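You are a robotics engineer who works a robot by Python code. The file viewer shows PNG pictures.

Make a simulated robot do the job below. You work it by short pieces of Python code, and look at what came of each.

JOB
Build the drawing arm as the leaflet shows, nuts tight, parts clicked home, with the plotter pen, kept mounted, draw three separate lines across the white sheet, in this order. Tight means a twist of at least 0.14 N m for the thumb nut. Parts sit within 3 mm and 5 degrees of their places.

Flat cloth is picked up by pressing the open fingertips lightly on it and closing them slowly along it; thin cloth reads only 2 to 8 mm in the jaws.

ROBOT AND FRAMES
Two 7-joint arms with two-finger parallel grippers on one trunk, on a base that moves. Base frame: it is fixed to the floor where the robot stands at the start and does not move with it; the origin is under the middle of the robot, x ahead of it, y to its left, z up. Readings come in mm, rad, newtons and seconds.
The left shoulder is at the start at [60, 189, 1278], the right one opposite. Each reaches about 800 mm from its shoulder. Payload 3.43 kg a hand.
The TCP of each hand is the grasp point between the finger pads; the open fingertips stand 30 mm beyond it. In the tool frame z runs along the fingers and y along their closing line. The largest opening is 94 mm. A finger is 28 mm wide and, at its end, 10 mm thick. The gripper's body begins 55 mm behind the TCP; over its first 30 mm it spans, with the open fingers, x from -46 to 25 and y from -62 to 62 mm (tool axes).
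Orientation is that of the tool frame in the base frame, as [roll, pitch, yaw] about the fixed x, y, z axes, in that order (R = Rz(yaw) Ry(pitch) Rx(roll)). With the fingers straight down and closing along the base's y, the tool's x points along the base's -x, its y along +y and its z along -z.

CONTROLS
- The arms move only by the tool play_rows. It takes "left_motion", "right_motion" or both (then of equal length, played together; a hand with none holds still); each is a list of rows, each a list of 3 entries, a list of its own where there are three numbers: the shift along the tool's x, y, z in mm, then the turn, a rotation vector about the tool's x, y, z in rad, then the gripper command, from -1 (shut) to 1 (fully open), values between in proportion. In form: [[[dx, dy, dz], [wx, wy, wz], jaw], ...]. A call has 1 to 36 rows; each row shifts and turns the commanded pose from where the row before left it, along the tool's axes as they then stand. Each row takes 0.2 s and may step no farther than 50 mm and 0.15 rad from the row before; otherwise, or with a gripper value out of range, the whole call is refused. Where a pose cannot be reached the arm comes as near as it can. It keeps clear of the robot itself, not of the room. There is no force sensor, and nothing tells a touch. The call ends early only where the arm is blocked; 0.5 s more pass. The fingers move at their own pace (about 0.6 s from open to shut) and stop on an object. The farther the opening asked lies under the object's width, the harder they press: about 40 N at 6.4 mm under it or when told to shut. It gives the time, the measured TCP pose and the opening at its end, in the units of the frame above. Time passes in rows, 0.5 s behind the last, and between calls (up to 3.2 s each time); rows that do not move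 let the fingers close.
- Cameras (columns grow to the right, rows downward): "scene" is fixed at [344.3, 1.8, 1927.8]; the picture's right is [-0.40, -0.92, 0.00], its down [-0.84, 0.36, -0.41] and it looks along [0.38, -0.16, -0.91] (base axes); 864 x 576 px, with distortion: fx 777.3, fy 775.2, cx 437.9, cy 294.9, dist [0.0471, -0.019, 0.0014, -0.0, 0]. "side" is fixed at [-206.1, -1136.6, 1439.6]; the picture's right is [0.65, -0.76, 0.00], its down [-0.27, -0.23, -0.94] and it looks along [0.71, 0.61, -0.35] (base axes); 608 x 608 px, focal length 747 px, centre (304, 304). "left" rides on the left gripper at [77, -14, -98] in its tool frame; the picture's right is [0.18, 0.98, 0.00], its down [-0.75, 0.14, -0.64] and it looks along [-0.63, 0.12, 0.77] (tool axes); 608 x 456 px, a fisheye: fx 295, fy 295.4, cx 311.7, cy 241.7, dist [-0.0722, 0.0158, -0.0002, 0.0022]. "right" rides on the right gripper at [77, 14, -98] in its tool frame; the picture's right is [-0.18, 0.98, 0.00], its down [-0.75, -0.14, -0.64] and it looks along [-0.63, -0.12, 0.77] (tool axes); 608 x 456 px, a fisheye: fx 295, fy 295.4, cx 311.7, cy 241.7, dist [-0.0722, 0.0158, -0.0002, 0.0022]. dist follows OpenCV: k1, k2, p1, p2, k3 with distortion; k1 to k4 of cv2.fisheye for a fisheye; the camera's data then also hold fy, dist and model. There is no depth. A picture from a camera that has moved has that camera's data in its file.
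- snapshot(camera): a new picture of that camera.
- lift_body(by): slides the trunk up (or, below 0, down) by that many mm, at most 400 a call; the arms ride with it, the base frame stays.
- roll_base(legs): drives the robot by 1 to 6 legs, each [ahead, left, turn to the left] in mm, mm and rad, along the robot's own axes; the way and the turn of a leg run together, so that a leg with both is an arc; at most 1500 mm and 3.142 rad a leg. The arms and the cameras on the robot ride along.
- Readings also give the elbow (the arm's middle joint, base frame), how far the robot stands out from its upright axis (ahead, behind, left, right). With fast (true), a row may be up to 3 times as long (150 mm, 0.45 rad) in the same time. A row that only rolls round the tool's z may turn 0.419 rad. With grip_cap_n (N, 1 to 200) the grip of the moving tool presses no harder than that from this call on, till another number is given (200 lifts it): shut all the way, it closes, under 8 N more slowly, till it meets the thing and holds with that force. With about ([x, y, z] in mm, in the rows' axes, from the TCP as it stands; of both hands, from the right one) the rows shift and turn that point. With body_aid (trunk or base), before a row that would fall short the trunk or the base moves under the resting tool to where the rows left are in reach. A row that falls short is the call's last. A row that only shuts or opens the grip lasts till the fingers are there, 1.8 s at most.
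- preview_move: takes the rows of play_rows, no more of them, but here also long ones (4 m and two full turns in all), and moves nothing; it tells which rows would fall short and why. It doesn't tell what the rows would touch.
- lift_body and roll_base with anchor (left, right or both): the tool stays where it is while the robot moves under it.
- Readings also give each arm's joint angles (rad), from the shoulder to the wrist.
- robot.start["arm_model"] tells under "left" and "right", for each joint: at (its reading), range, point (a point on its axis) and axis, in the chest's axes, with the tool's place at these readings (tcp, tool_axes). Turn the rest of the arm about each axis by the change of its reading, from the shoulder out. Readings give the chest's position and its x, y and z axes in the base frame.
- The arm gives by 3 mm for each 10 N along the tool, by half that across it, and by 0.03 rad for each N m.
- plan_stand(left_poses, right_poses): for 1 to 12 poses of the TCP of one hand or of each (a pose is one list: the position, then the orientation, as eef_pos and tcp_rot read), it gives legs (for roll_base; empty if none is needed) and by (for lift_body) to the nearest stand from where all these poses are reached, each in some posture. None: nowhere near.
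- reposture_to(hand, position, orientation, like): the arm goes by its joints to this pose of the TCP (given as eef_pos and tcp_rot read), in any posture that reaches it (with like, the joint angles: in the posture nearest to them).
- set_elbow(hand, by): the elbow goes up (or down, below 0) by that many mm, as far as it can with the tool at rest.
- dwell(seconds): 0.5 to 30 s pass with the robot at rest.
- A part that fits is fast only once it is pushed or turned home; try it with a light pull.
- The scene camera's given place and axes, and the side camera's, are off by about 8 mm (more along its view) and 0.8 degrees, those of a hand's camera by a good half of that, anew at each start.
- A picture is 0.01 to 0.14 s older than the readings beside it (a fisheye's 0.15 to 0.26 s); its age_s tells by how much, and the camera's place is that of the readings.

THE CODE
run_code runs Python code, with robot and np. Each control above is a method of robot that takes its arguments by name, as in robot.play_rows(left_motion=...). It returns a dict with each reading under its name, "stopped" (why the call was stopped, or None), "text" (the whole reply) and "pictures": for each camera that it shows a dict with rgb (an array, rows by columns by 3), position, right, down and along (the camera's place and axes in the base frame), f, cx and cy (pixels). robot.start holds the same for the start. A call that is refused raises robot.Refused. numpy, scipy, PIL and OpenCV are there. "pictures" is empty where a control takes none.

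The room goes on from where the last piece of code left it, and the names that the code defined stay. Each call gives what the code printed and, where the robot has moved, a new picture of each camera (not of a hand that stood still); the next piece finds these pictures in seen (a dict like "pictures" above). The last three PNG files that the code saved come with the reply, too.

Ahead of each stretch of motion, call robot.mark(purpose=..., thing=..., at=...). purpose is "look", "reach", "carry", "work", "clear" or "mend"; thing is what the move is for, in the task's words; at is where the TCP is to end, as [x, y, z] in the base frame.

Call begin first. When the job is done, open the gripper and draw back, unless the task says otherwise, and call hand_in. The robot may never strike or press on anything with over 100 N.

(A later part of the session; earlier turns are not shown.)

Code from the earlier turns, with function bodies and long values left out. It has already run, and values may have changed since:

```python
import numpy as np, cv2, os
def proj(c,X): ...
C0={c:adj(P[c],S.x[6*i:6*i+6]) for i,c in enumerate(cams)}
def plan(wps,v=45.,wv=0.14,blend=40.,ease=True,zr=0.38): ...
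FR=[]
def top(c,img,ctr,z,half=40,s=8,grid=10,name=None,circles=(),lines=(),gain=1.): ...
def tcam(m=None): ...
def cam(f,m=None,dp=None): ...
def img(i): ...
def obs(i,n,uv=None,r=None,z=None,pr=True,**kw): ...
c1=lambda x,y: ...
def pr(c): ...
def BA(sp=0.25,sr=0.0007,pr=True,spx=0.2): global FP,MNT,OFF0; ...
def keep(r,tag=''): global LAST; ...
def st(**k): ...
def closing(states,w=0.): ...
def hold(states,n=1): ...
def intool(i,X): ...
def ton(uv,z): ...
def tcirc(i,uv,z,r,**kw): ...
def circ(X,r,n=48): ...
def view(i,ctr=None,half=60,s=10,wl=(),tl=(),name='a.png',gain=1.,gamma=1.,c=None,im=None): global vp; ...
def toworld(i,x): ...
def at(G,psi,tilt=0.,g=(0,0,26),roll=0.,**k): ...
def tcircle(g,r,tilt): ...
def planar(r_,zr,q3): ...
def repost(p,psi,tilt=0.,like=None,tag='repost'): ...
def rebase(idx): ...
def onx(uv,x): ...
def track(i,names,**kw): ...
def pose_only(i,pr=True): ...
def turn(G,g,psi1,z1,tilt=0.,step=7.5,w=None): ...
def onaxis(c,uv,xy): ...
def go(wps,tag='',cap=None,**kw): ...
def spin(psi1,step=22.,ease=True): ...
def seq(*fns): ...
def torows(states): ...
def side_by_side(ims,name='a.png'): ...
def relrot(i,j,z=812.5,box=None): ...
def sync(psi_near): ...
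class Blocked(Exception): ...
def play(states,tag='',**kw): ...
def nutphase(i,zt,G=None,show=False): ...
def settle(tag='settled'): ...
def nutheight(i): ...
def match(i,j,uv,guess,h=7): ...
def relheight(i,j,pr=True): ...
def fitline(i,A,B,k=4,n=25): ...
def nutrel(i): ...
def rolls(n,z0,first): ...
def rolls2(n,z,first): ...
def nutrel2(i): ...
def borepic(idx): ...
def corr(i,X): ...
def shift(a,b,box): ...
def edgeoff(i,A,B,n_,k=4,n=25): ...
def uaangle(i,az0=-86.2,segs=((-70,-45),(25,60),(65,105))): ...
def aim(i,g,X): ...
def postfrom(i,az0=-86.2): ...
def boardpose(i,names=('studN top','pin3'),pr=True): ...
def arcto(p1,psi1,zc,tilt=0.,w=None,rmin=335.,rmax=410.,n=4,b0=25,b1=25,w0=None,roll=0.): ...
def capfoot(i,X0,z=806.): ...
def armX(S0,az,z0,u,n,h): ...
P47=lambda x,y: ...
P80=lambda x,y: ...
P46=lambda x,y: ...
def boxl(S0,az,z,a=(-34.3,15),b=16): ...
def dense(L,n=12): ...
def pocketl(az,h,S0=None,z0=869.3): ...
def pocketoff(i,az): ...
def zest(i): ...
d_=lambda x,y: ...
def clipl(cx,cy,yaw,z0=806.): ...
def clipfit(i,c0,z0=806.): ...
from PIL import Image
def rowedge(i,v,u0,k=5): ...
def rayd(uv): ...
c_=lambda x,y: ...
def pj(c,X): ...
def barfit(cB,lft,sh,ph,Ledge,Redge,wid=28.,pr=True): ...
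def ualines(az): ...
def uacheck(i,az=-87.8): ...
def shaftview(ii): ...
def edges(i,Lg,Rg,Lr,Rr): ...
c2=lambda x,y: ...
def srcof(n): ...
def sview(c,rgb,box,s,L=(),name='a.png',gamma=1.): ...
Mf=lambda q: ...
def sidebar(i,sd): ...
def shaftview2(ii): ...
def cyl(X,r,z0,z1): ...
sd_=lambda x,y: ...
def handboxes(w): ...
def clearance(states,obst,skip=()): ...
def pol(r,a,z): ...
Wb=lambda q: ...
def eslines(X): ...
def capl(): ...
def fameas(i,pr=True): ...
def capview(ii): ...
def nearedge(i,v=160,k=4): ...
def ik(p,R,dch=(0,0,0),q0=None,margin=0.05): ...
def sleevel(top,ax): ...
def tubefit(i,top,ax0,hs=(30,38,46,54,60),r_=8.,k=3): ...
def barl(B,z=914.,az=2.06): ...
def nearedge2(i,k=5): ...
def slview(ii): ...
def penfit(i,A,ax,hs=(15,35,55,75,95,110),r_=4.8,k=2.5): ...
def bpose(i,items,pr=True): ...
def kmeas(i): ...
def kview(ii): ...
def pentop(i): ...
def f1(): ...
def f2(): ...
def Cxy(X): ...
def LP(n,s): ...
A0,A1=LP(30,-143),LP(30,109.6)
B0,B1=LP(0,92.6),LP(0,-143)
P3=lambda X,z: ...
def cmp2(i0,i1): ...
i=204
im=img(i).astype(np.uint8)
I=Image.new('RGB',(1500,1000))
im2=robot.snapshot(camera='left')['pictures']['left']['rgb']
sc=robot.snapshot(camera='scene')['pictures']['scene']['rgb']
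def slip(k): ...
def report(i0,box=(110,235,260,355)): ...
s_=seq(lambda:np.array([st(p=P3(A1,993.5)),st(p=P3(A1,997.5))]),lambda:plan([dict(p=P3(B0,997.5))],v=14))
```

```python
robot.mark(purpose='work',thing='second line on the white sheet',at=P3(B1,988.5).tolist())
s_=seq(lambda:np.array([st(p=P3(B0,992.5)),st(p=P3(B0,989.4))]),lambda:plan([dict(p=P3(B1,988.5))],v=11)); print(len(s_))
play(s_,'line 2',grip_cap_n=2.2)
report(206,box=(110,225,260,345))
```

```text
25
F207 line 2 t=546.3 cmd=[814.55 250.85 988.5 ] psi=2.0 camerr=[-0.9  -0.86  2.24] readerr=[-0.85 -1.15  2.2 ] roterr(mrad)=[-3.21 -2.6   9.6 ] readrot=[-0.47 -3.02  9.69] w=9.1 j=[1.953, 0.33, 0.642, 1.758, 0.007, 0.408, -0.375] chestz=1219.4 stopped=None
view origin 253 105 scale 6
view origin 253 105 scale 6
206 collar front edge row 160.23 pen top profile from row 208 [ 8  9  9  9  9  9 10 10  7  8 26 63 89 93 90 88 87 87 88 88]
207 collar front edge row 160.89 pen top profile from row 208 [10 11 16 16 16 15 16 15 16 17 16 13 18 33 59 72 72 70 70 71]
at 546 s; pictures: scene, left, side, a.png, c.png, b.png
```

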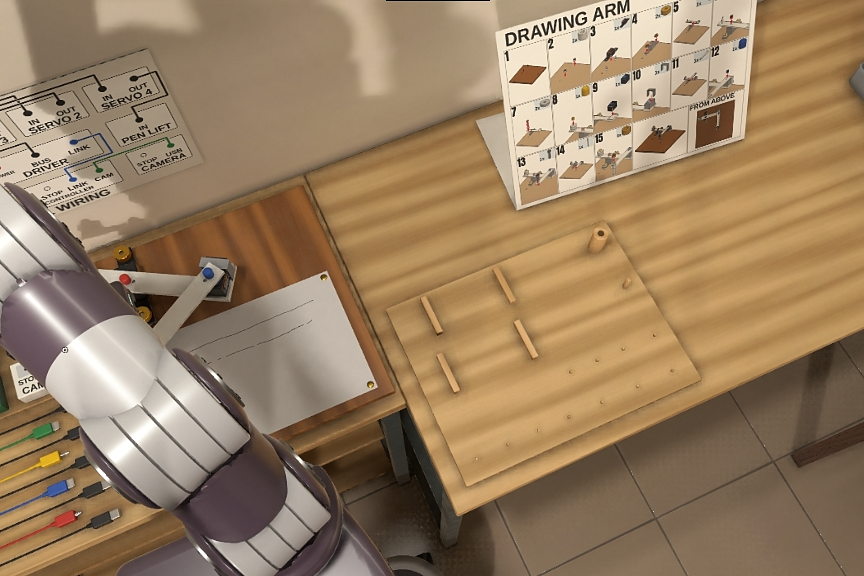

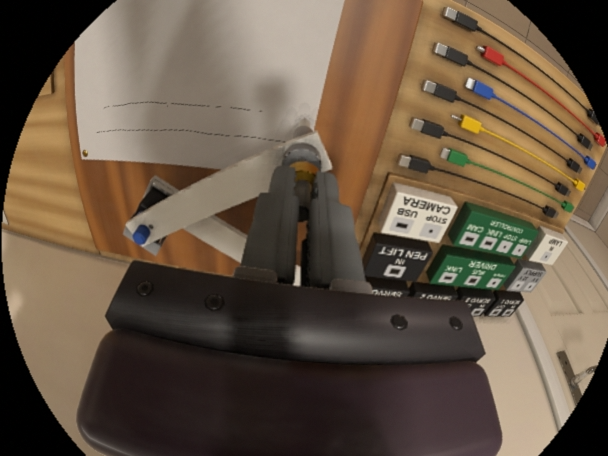

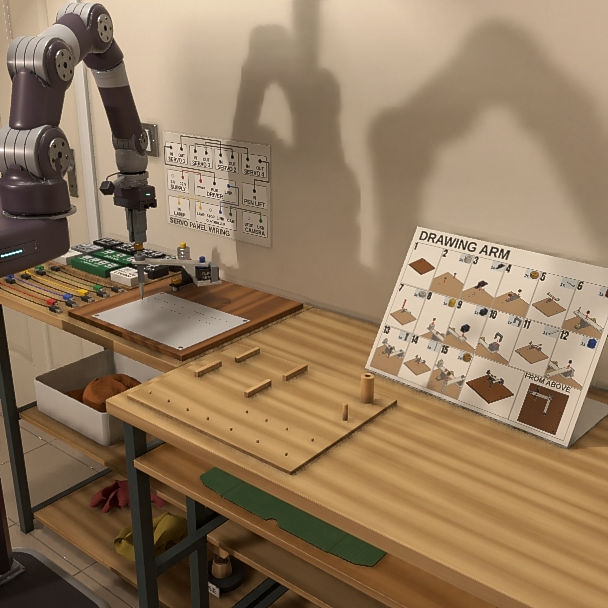

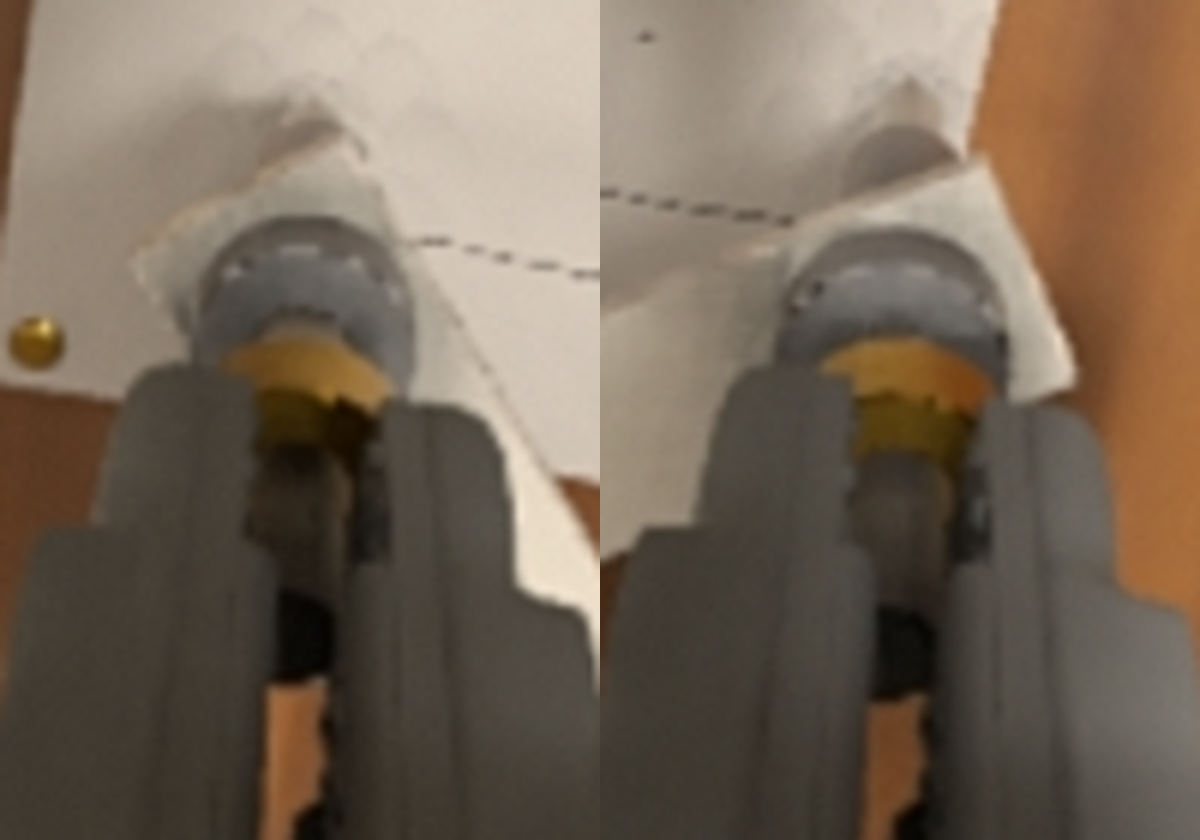

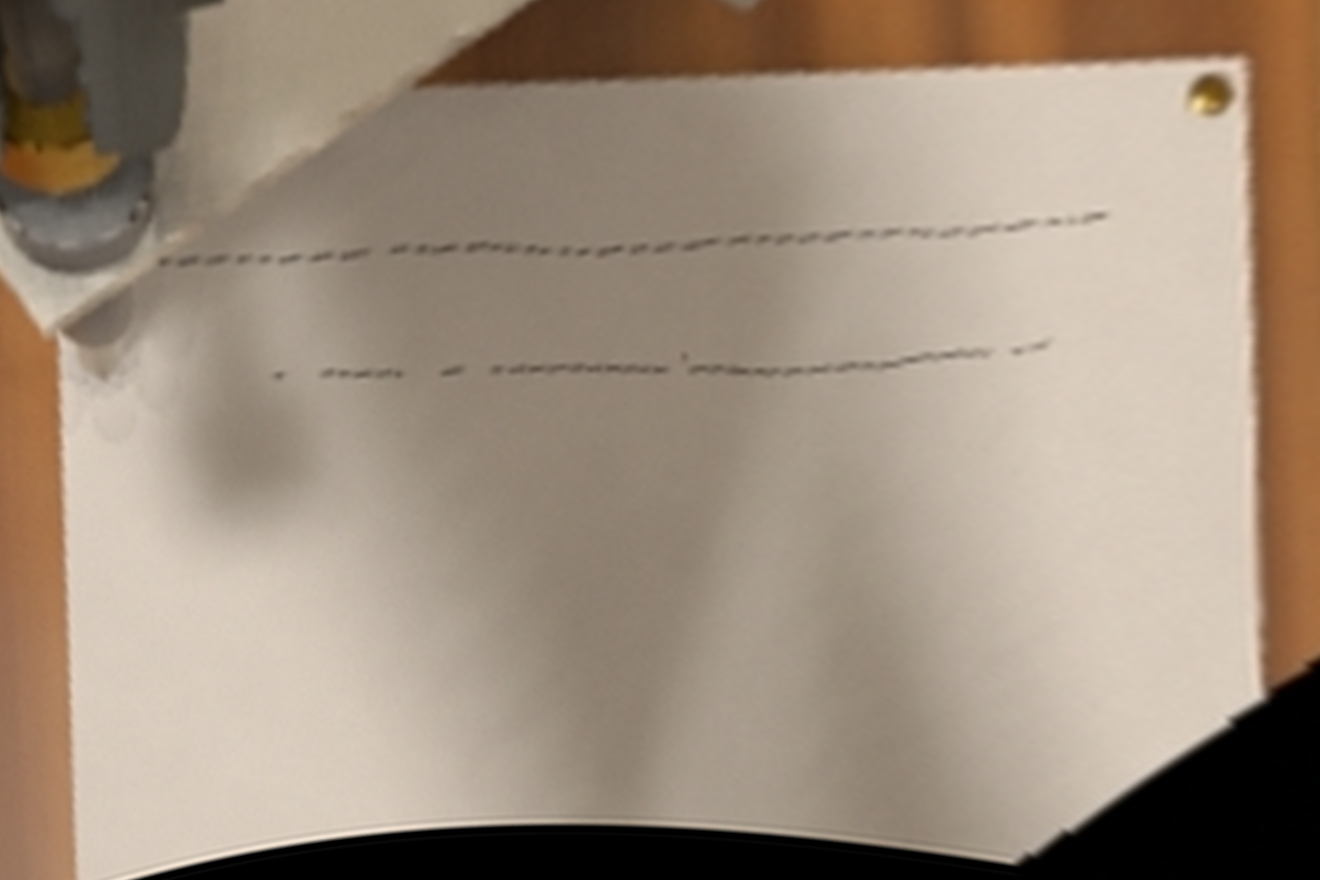

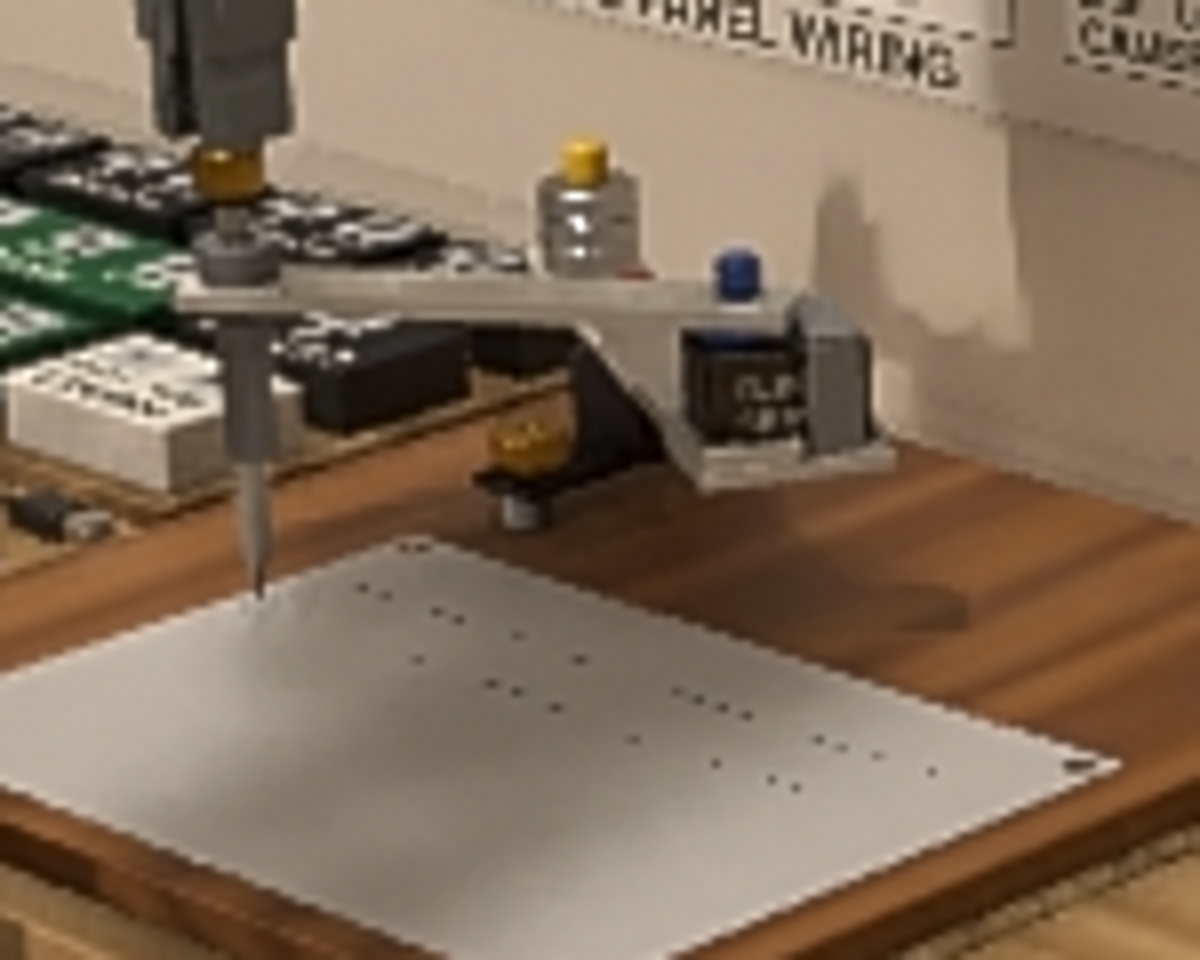

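```python
sc=np.mean([robot.snapshot(camera='scene')['pictures']['scene']['rgb'].astype(float) for _ in range(3)],0)
FR[207]['scene']=sc
Image.fromarray(sc.astype(np.uint8)).crop((190,285,330,375)).resize((1400,900),Image.BICUBIC).save('b.png')
top(C0['scene'],sc,(830,110),812.5,half=(45,165),s=4,grid=0,name='a.png')
import scipy.ndimage as ndi
def inkprofile(c,im,n0,s0=-150,s1=115,hw=7,off=(0,0)):
    "darkness (integrated over the width, mm) and lateral place of the ink along a line"
    ss=np.arange(s0,s1,1.); nn=np.arange(-hw,hw+.01,.25); g=im.mean(2)
    X=np.array([[*(LP(n0+n,s)+off),812.5] for s in ss for n in nn]); uv=proj(c,X)
    v=ndi.map_coordinates(g,[uv[:,1],uv[:,0]],order=1).reshape(len(ss),len(nn))
    bg=np.percentile(v,70,axis=1)[:,None]; d=np.clip(1-v/bg-.02,0,1)
    return ss,d.sum(1)*.25,(d**2*nn).sum(1)/np.maximum((d**2).sum(1),1e-9)
np.set_printoptions(linewidth=200)
for n0 in (30,0):
    ss,dk,lat=inkprofile(C0['scene'],sc,n0,s0=-50)
    print(n0,np.round(dk*10).astype(int)); print(np.round(lat[::10],1))
```

```text
30 [4 5 5 4 4 5 4 5 7 4 2 2 4 4 5 5 6 6 4 4 7 8 5 2 3 7 5 3 4 4 4 4 4 5 4 4 5 6 5 2 5 8 5 5 5 3 2 4 4 5 5 5 5 4 5 5 5 4 4 5 4 4 5 4 4 3 4 5 2 3 6 5 4 5 6 5 4 5 4 4 4 5 5 5 4 3 5 5 3 4 5 3 5 5 3 4 6 4 2
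 4 4 4 4 4 5 5 4 3 6 6 4 2 3 4 5 3 3 4 4 4 4 4 5 4 2 4 6 4 4 3 3 4 4 3 3 4 4 4 2 3 4 4 4 5 2 3 4 3 2 3 4 4 4 5 7 5 1 0 0 0 0 0 0 0 0]
[ 0.9 -0.2 -0.8 -1.6 -0.9 -1.5 -0.2 -0.1 -0.   0.1  0.1  0.2 -0.1  0.9  1.3  2.1  0. ]
0 [0 0 0 0 2 4 4 3 4 4 3 5 4 3 6 6 5 5 4 3 3 4 4 5 5 4 2 4 7 3 2 5 6 4 4 5 5 4 4 4 4 4 4 4 4 5 4 3 1 0 0 0 1 5 4 4 5 5 5 4 4 4 3 5 6 4 3 4 4 3 3 4 6 5 3 5 7 5 4 4 4 3 4 3 4 4 3 4 4 5 6 6 5 7 6 5 4 4 4
 4 5 5 6 5 5 4 4 4 5 6 6 5 7 7 4 3 3 4 4 5 8 9 4 4 5 5 5 3 2 0 0 0 0 2 4 4 4 5 4 5 4 6 3 0 0 0 0 0 0 0 0 0 0 0 0 0 0 0 0 0 0 0 0 0 0]
[ 0.  -0.1 -0.1 -0.8 -1.1  0.  -1.5 -3.  -3.1 -2.6 -2.4 -0.8 -0.1  0.   1.1  0.   0. ]
at 546 s; pictures: b.png, a.png
```

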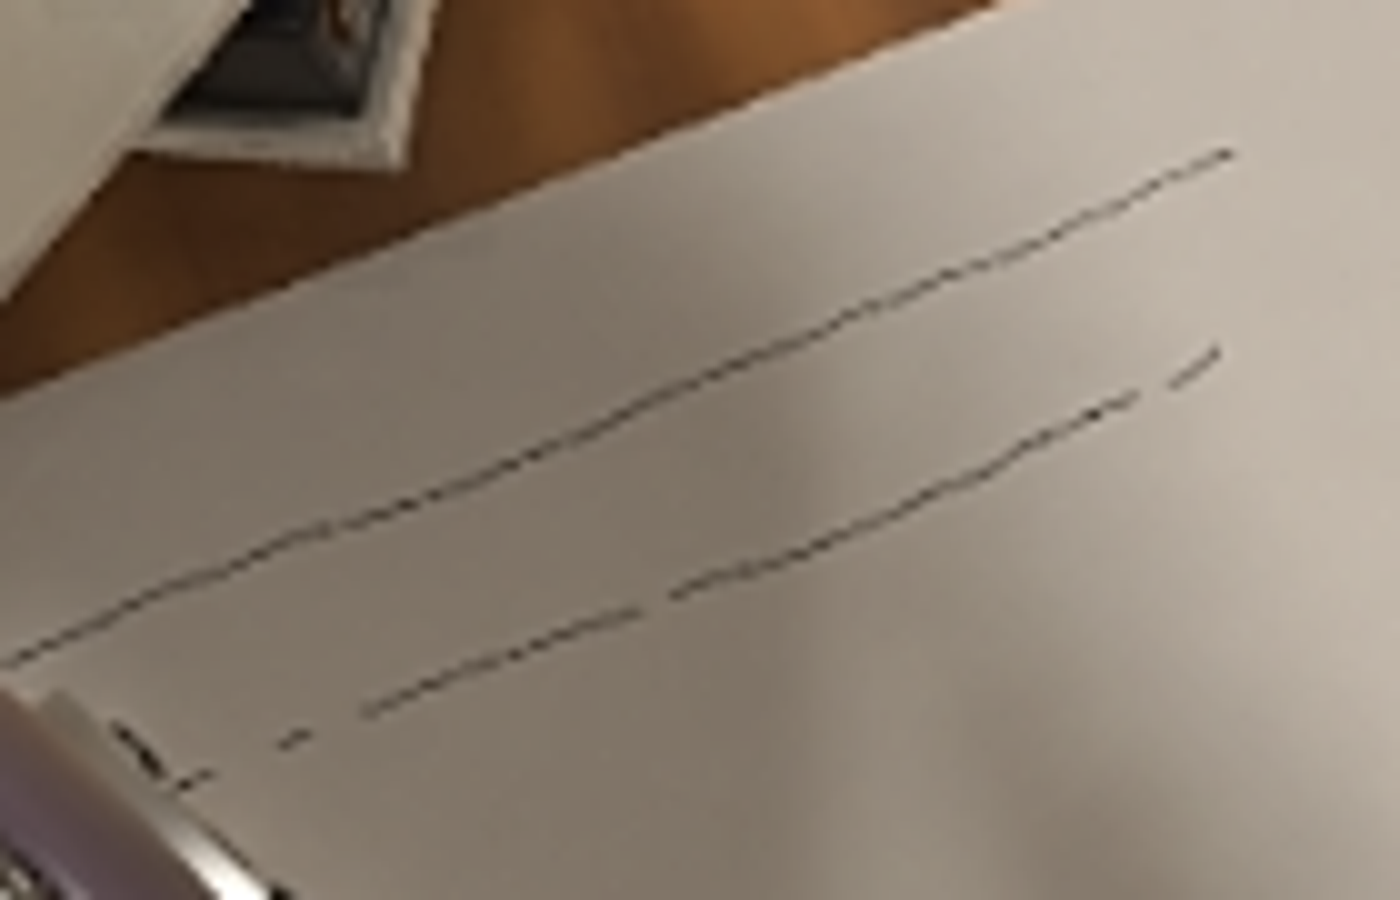

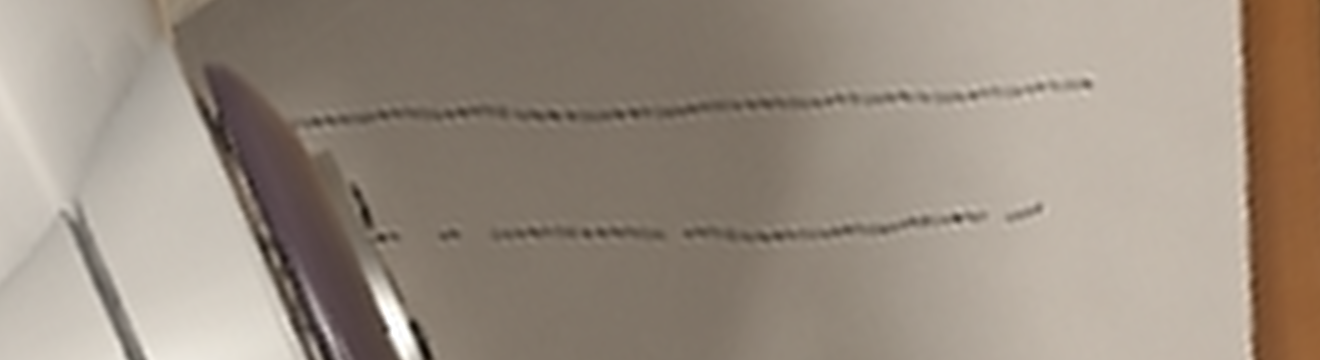

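```python
robot.mark(purpose='mend',thing='plotter pen',at=P3(B1,996.3).tolist())
s_=np.array([st(w=15),st(p=P3(B1,992.5),w=15),st(p=P3(B1,996.3),w=15),st(p=P3(B1,996.3),w=0)])
play(s_,'regrip pen higher',grip_cap_n=3.5)
report(207,box=(110,225,260,345))
```

```text
F208 regrip pen higher t=549.1 cmd=[814.55 250.85 996.3 ] psi=2.0 camerr=[-1.51 -1.1   2.9 ] readerr=[-0.65 -0.75  3.6 ] roterr(mrad)=[-4.99  1.55 10.08] readrot=[-3.59 -0.14  8.69] w=8.0 j=[1.953, 0.314, 0.63, 1.765, 0.009, 0.433, -0.375] chestz=1219.5 stopped=None
view origin 253 105 scale 6
view origin 253 105 scale 6
207 collar front edge row 160.89 pen top profile from row 208 [10 11 16 16 16 15 16 15 16 17 16 13 18 33 59 72 72 70 70 71]
208 collar front edge row 156.54 pen top profile from row 208 [17 16 14 22 57 82 72 67 65 65 66 66 66 65 64 63 62 64 64 64]
at 549 s; pictures: scene, left, side, a.png, c.png, b.png
```

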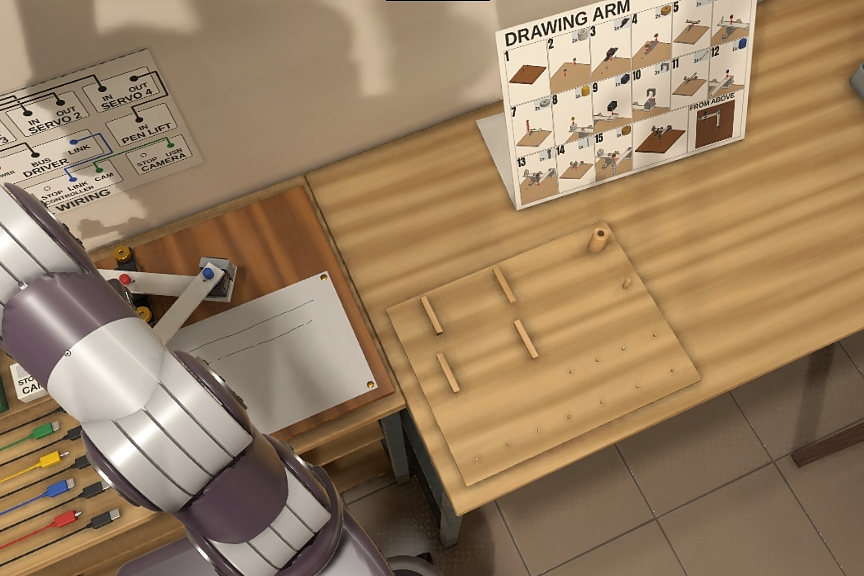

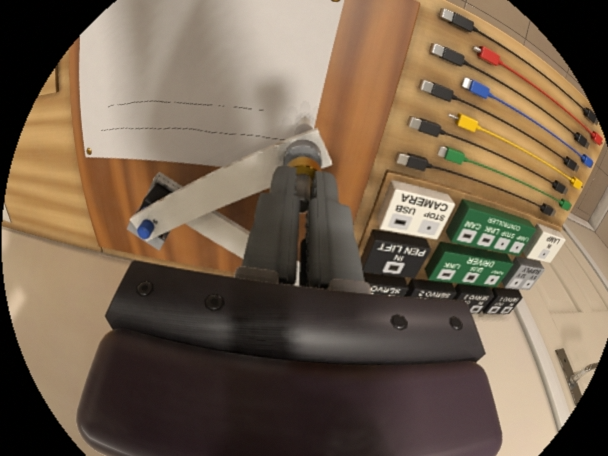

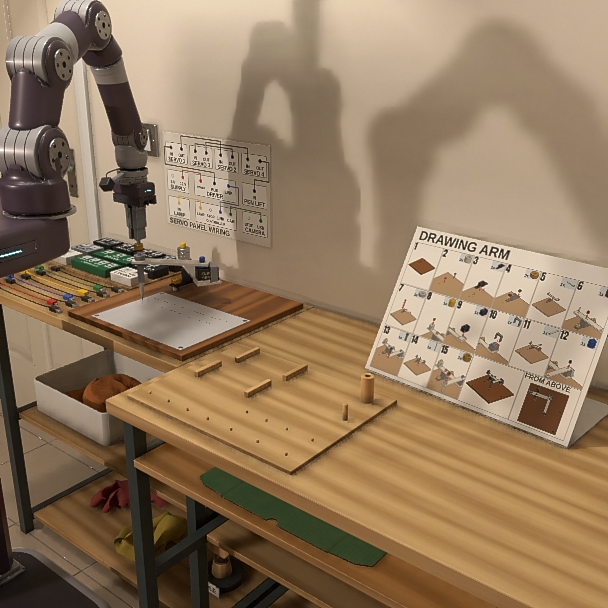

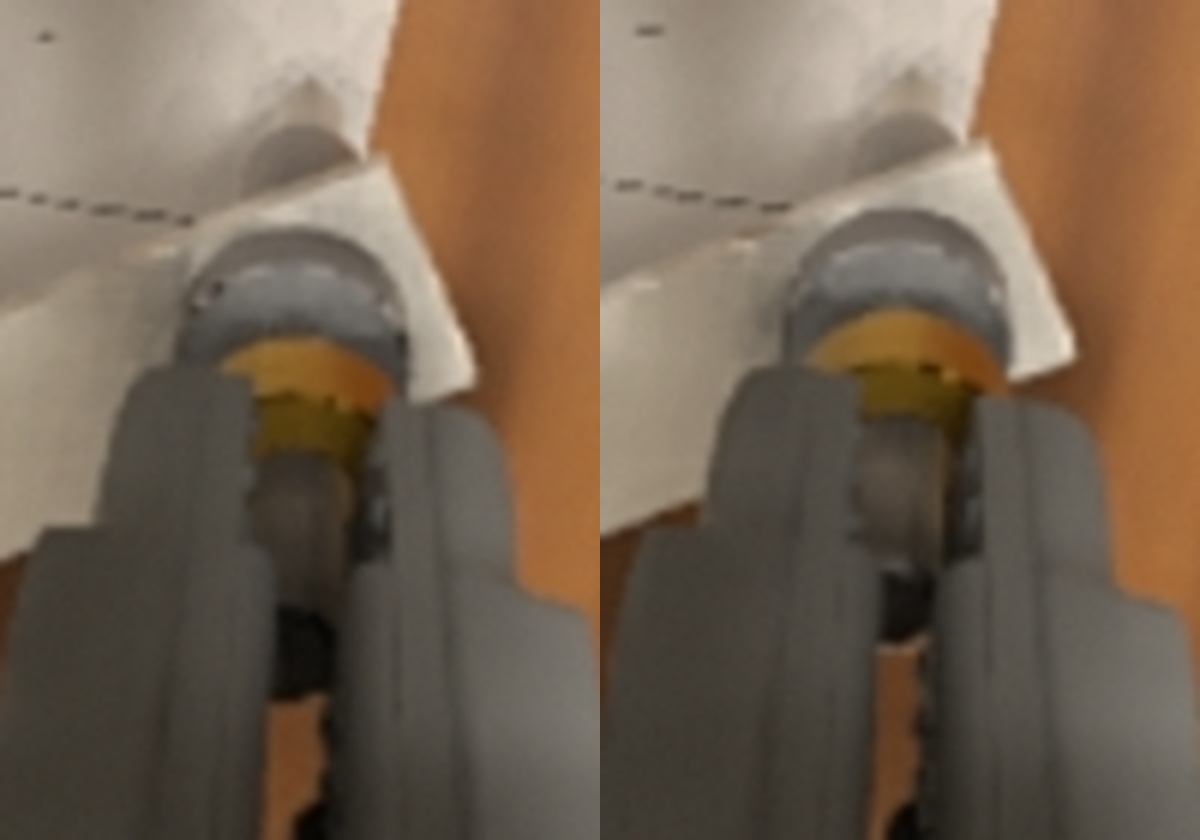

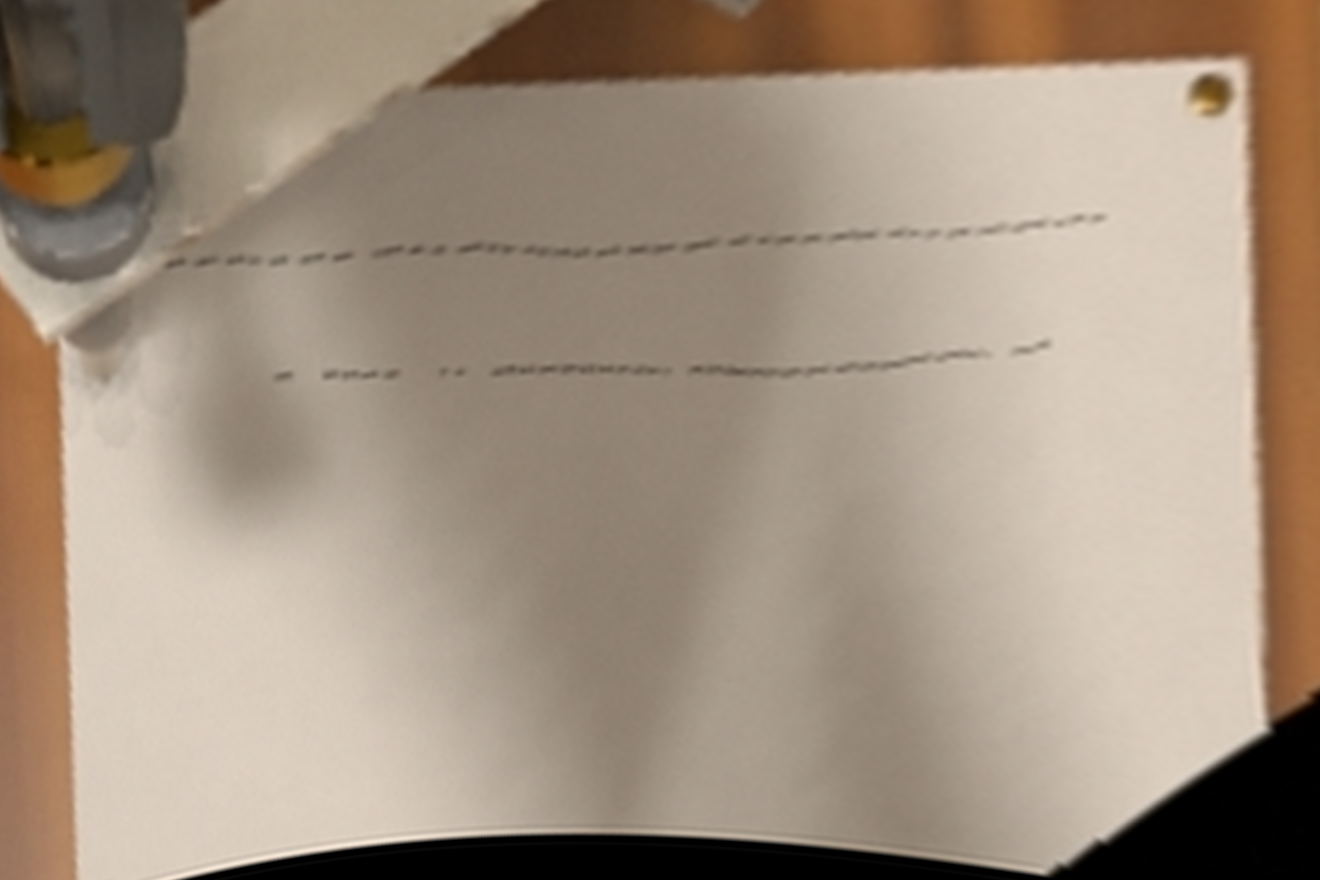

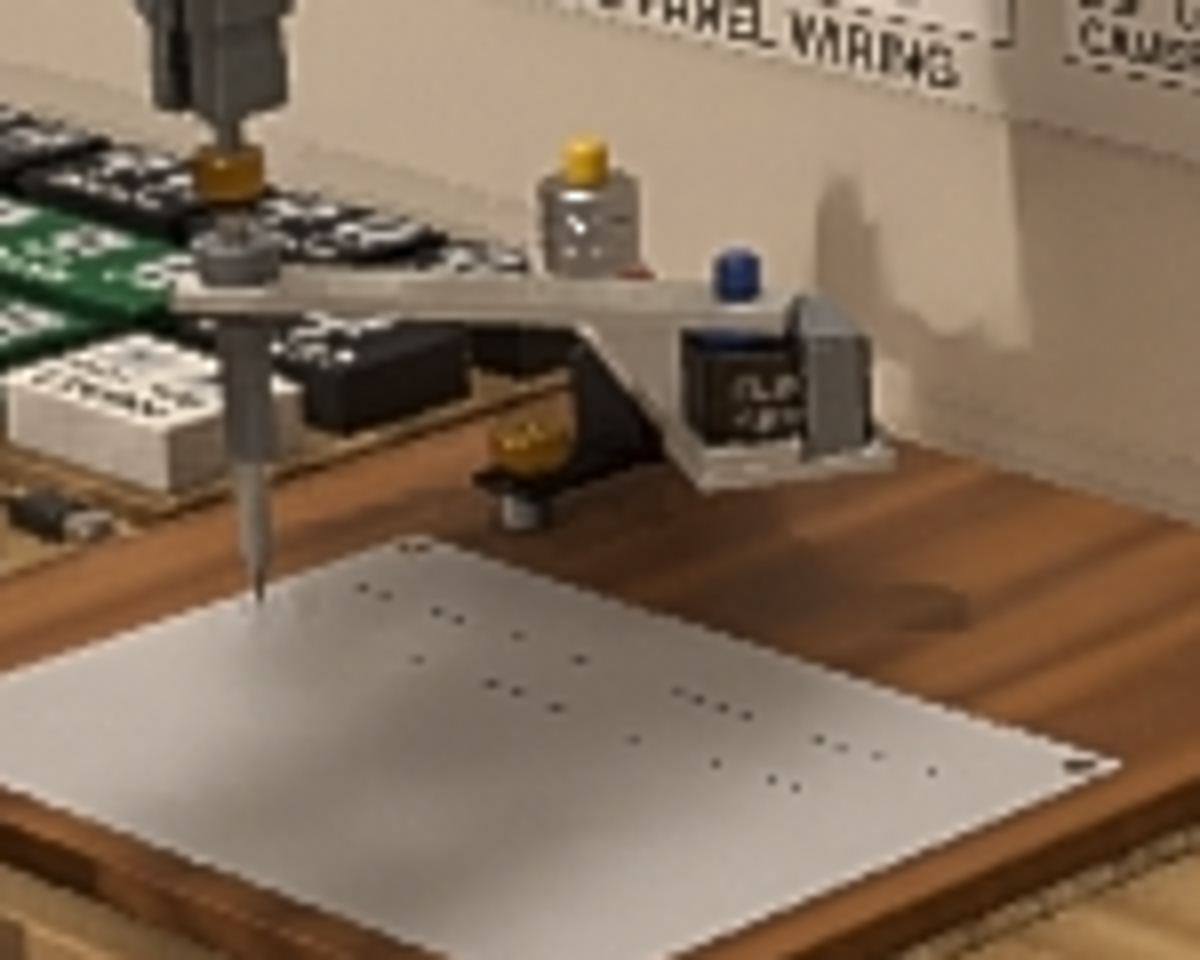

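```python
robot.mark(purpose='mend',thing='second line on the white sheet',at=P3(B1,993.8).tolist())
play([st(p=P3(B1,993.8))],'nib pressure',grip_cap_n=3.5)
report(208,box=(110,225,260,345))
```

```text
F209 nib pressure t=549.4 cmd=[814.55 250.85 993.8 ] psi=2.0 camerr=[-2.07 -0.75  3.52] readerr=[-1.15 -0.75  5.9 ] roterr(mrad)=[-3.42  0.28  8.73] readrot=[-3.55 -1.14  8.68] w=8.0 j=[1.953, 0.312, 0.632, 1.766, 0.01, 0.429, -0.377] chestz=1218.7 stopped=None
view origin 253 105 scale 6
view origin 253 105 scale 6
208 collar front edge row 156.54 pen top profile from row 208 [17 16 14 22 57 82 72 67 65 65 66 66 66 65 64 63 62 64 64 64]
209 collar front edge row 156.53 pen top profile from row 208 [15 14 10 20 53 75 66 61 60 59 60 59 59 60 57 57 56 57 57 57]
at 549 s; pictures: scene, side, a.png, c.png, b.png
```

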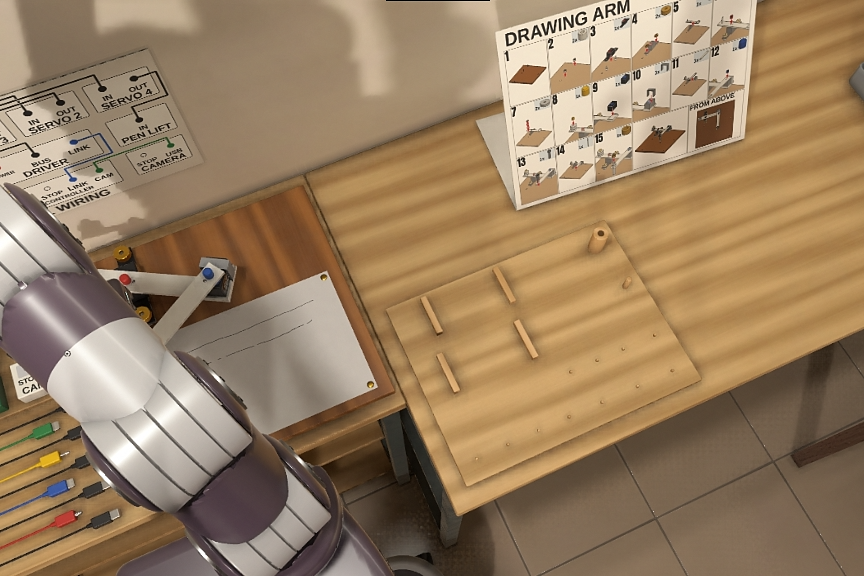

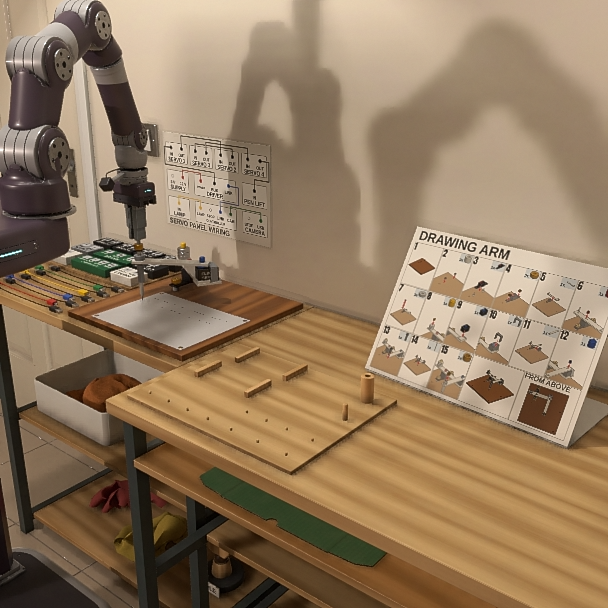

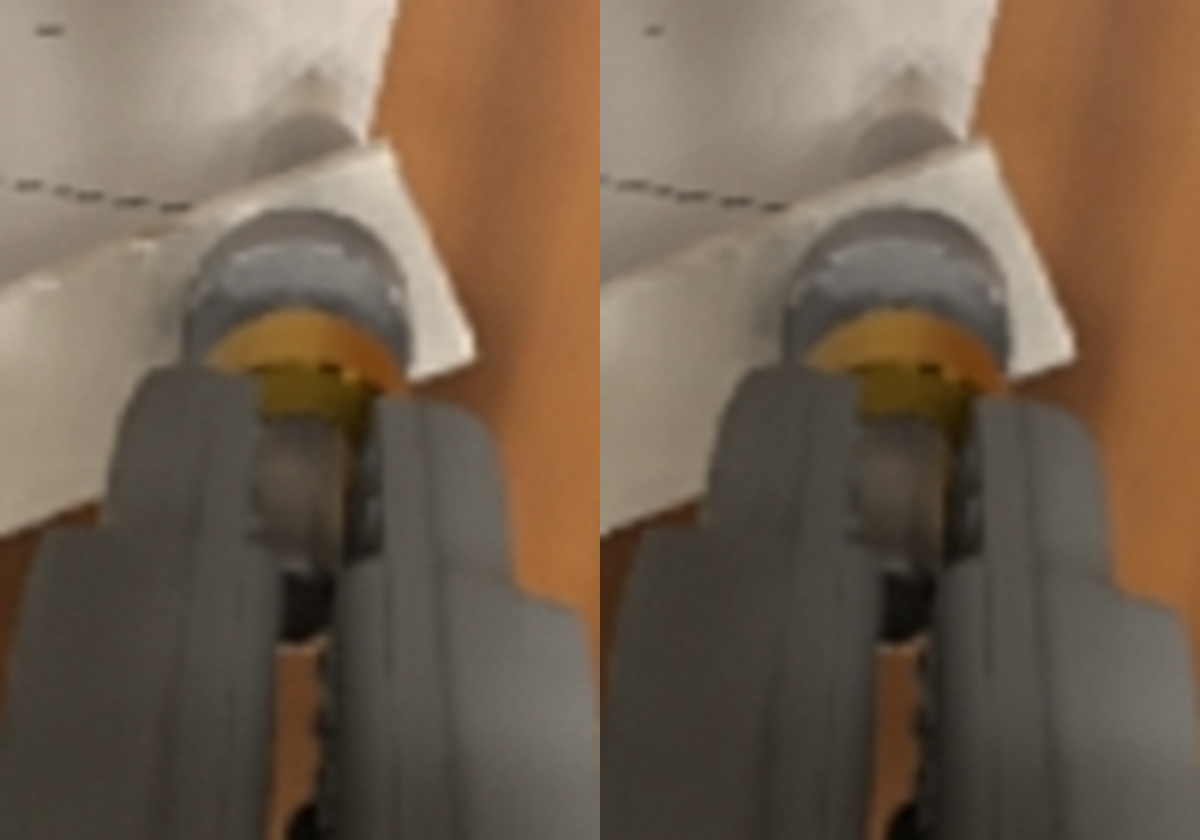

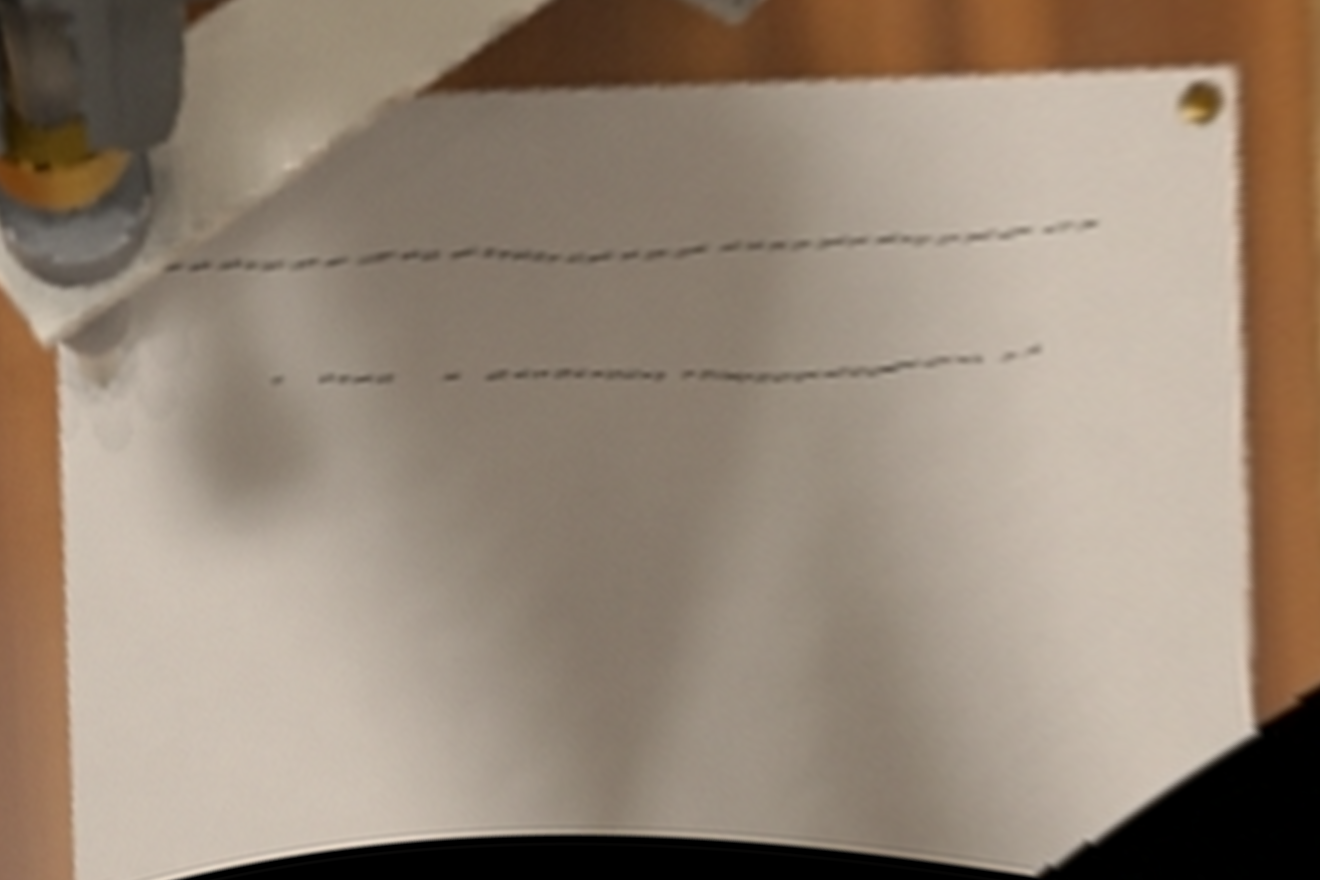

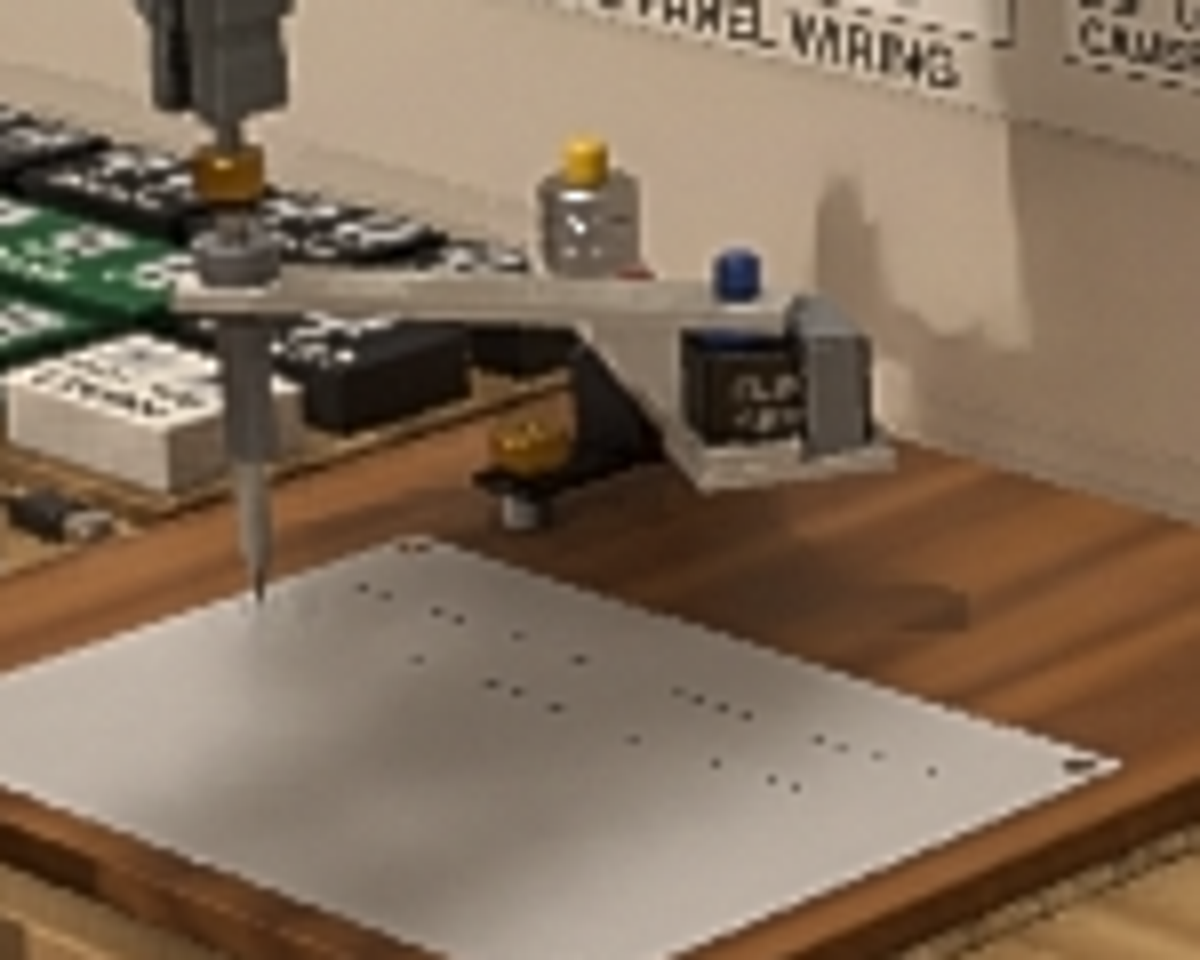

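```python
robot.mark(purpose='mend',thing='plotter pen',at=P3(B1,994.1).tolist())
play([st(p=P3(B1,994.1),w=13),st(p=P3(B1,994.1),w=13),st(p=P3(B1,994.1),w=13),st(p=P3(B1,994.1),w=0)],'seat grip',grip_cap_n=3.2)
report(209,box=(110,225,260,345))
```

```text
F210 seat grip t=551.0 cmd=[814.55 250.85 994.1 ] psi=2.0 camerr=[-0.71 -0.24  1.3 ] readerr=[-0.75 -0.05  2.  ] roterr(mrad)=[-4.87  2.87  8.04] readrot=[-3.59 -0.14  8.69] w=9.0 j=[1.951, 0.318, 0.634, 1.765, 0.01, 0.426, -0.375] chestz=1218.5 stopped=None
view origin 253 105 scale 6
view origin 253 105 scale 6
209 collar front edge row 156.53 pen top profile from row 208 [15 14 10 20 53 75 66 61 60 59 60 59 59 60 57 57 56 57 57 57]
210 collar front edge row 159.27 pen top profile from row 208 [ 9  9  9  8  8  7  7  7 24 44 54 55 56 56 54 56 55 56 57 58]
at 551 s; pictures: scene, side, a.png, c.png, b.png
```

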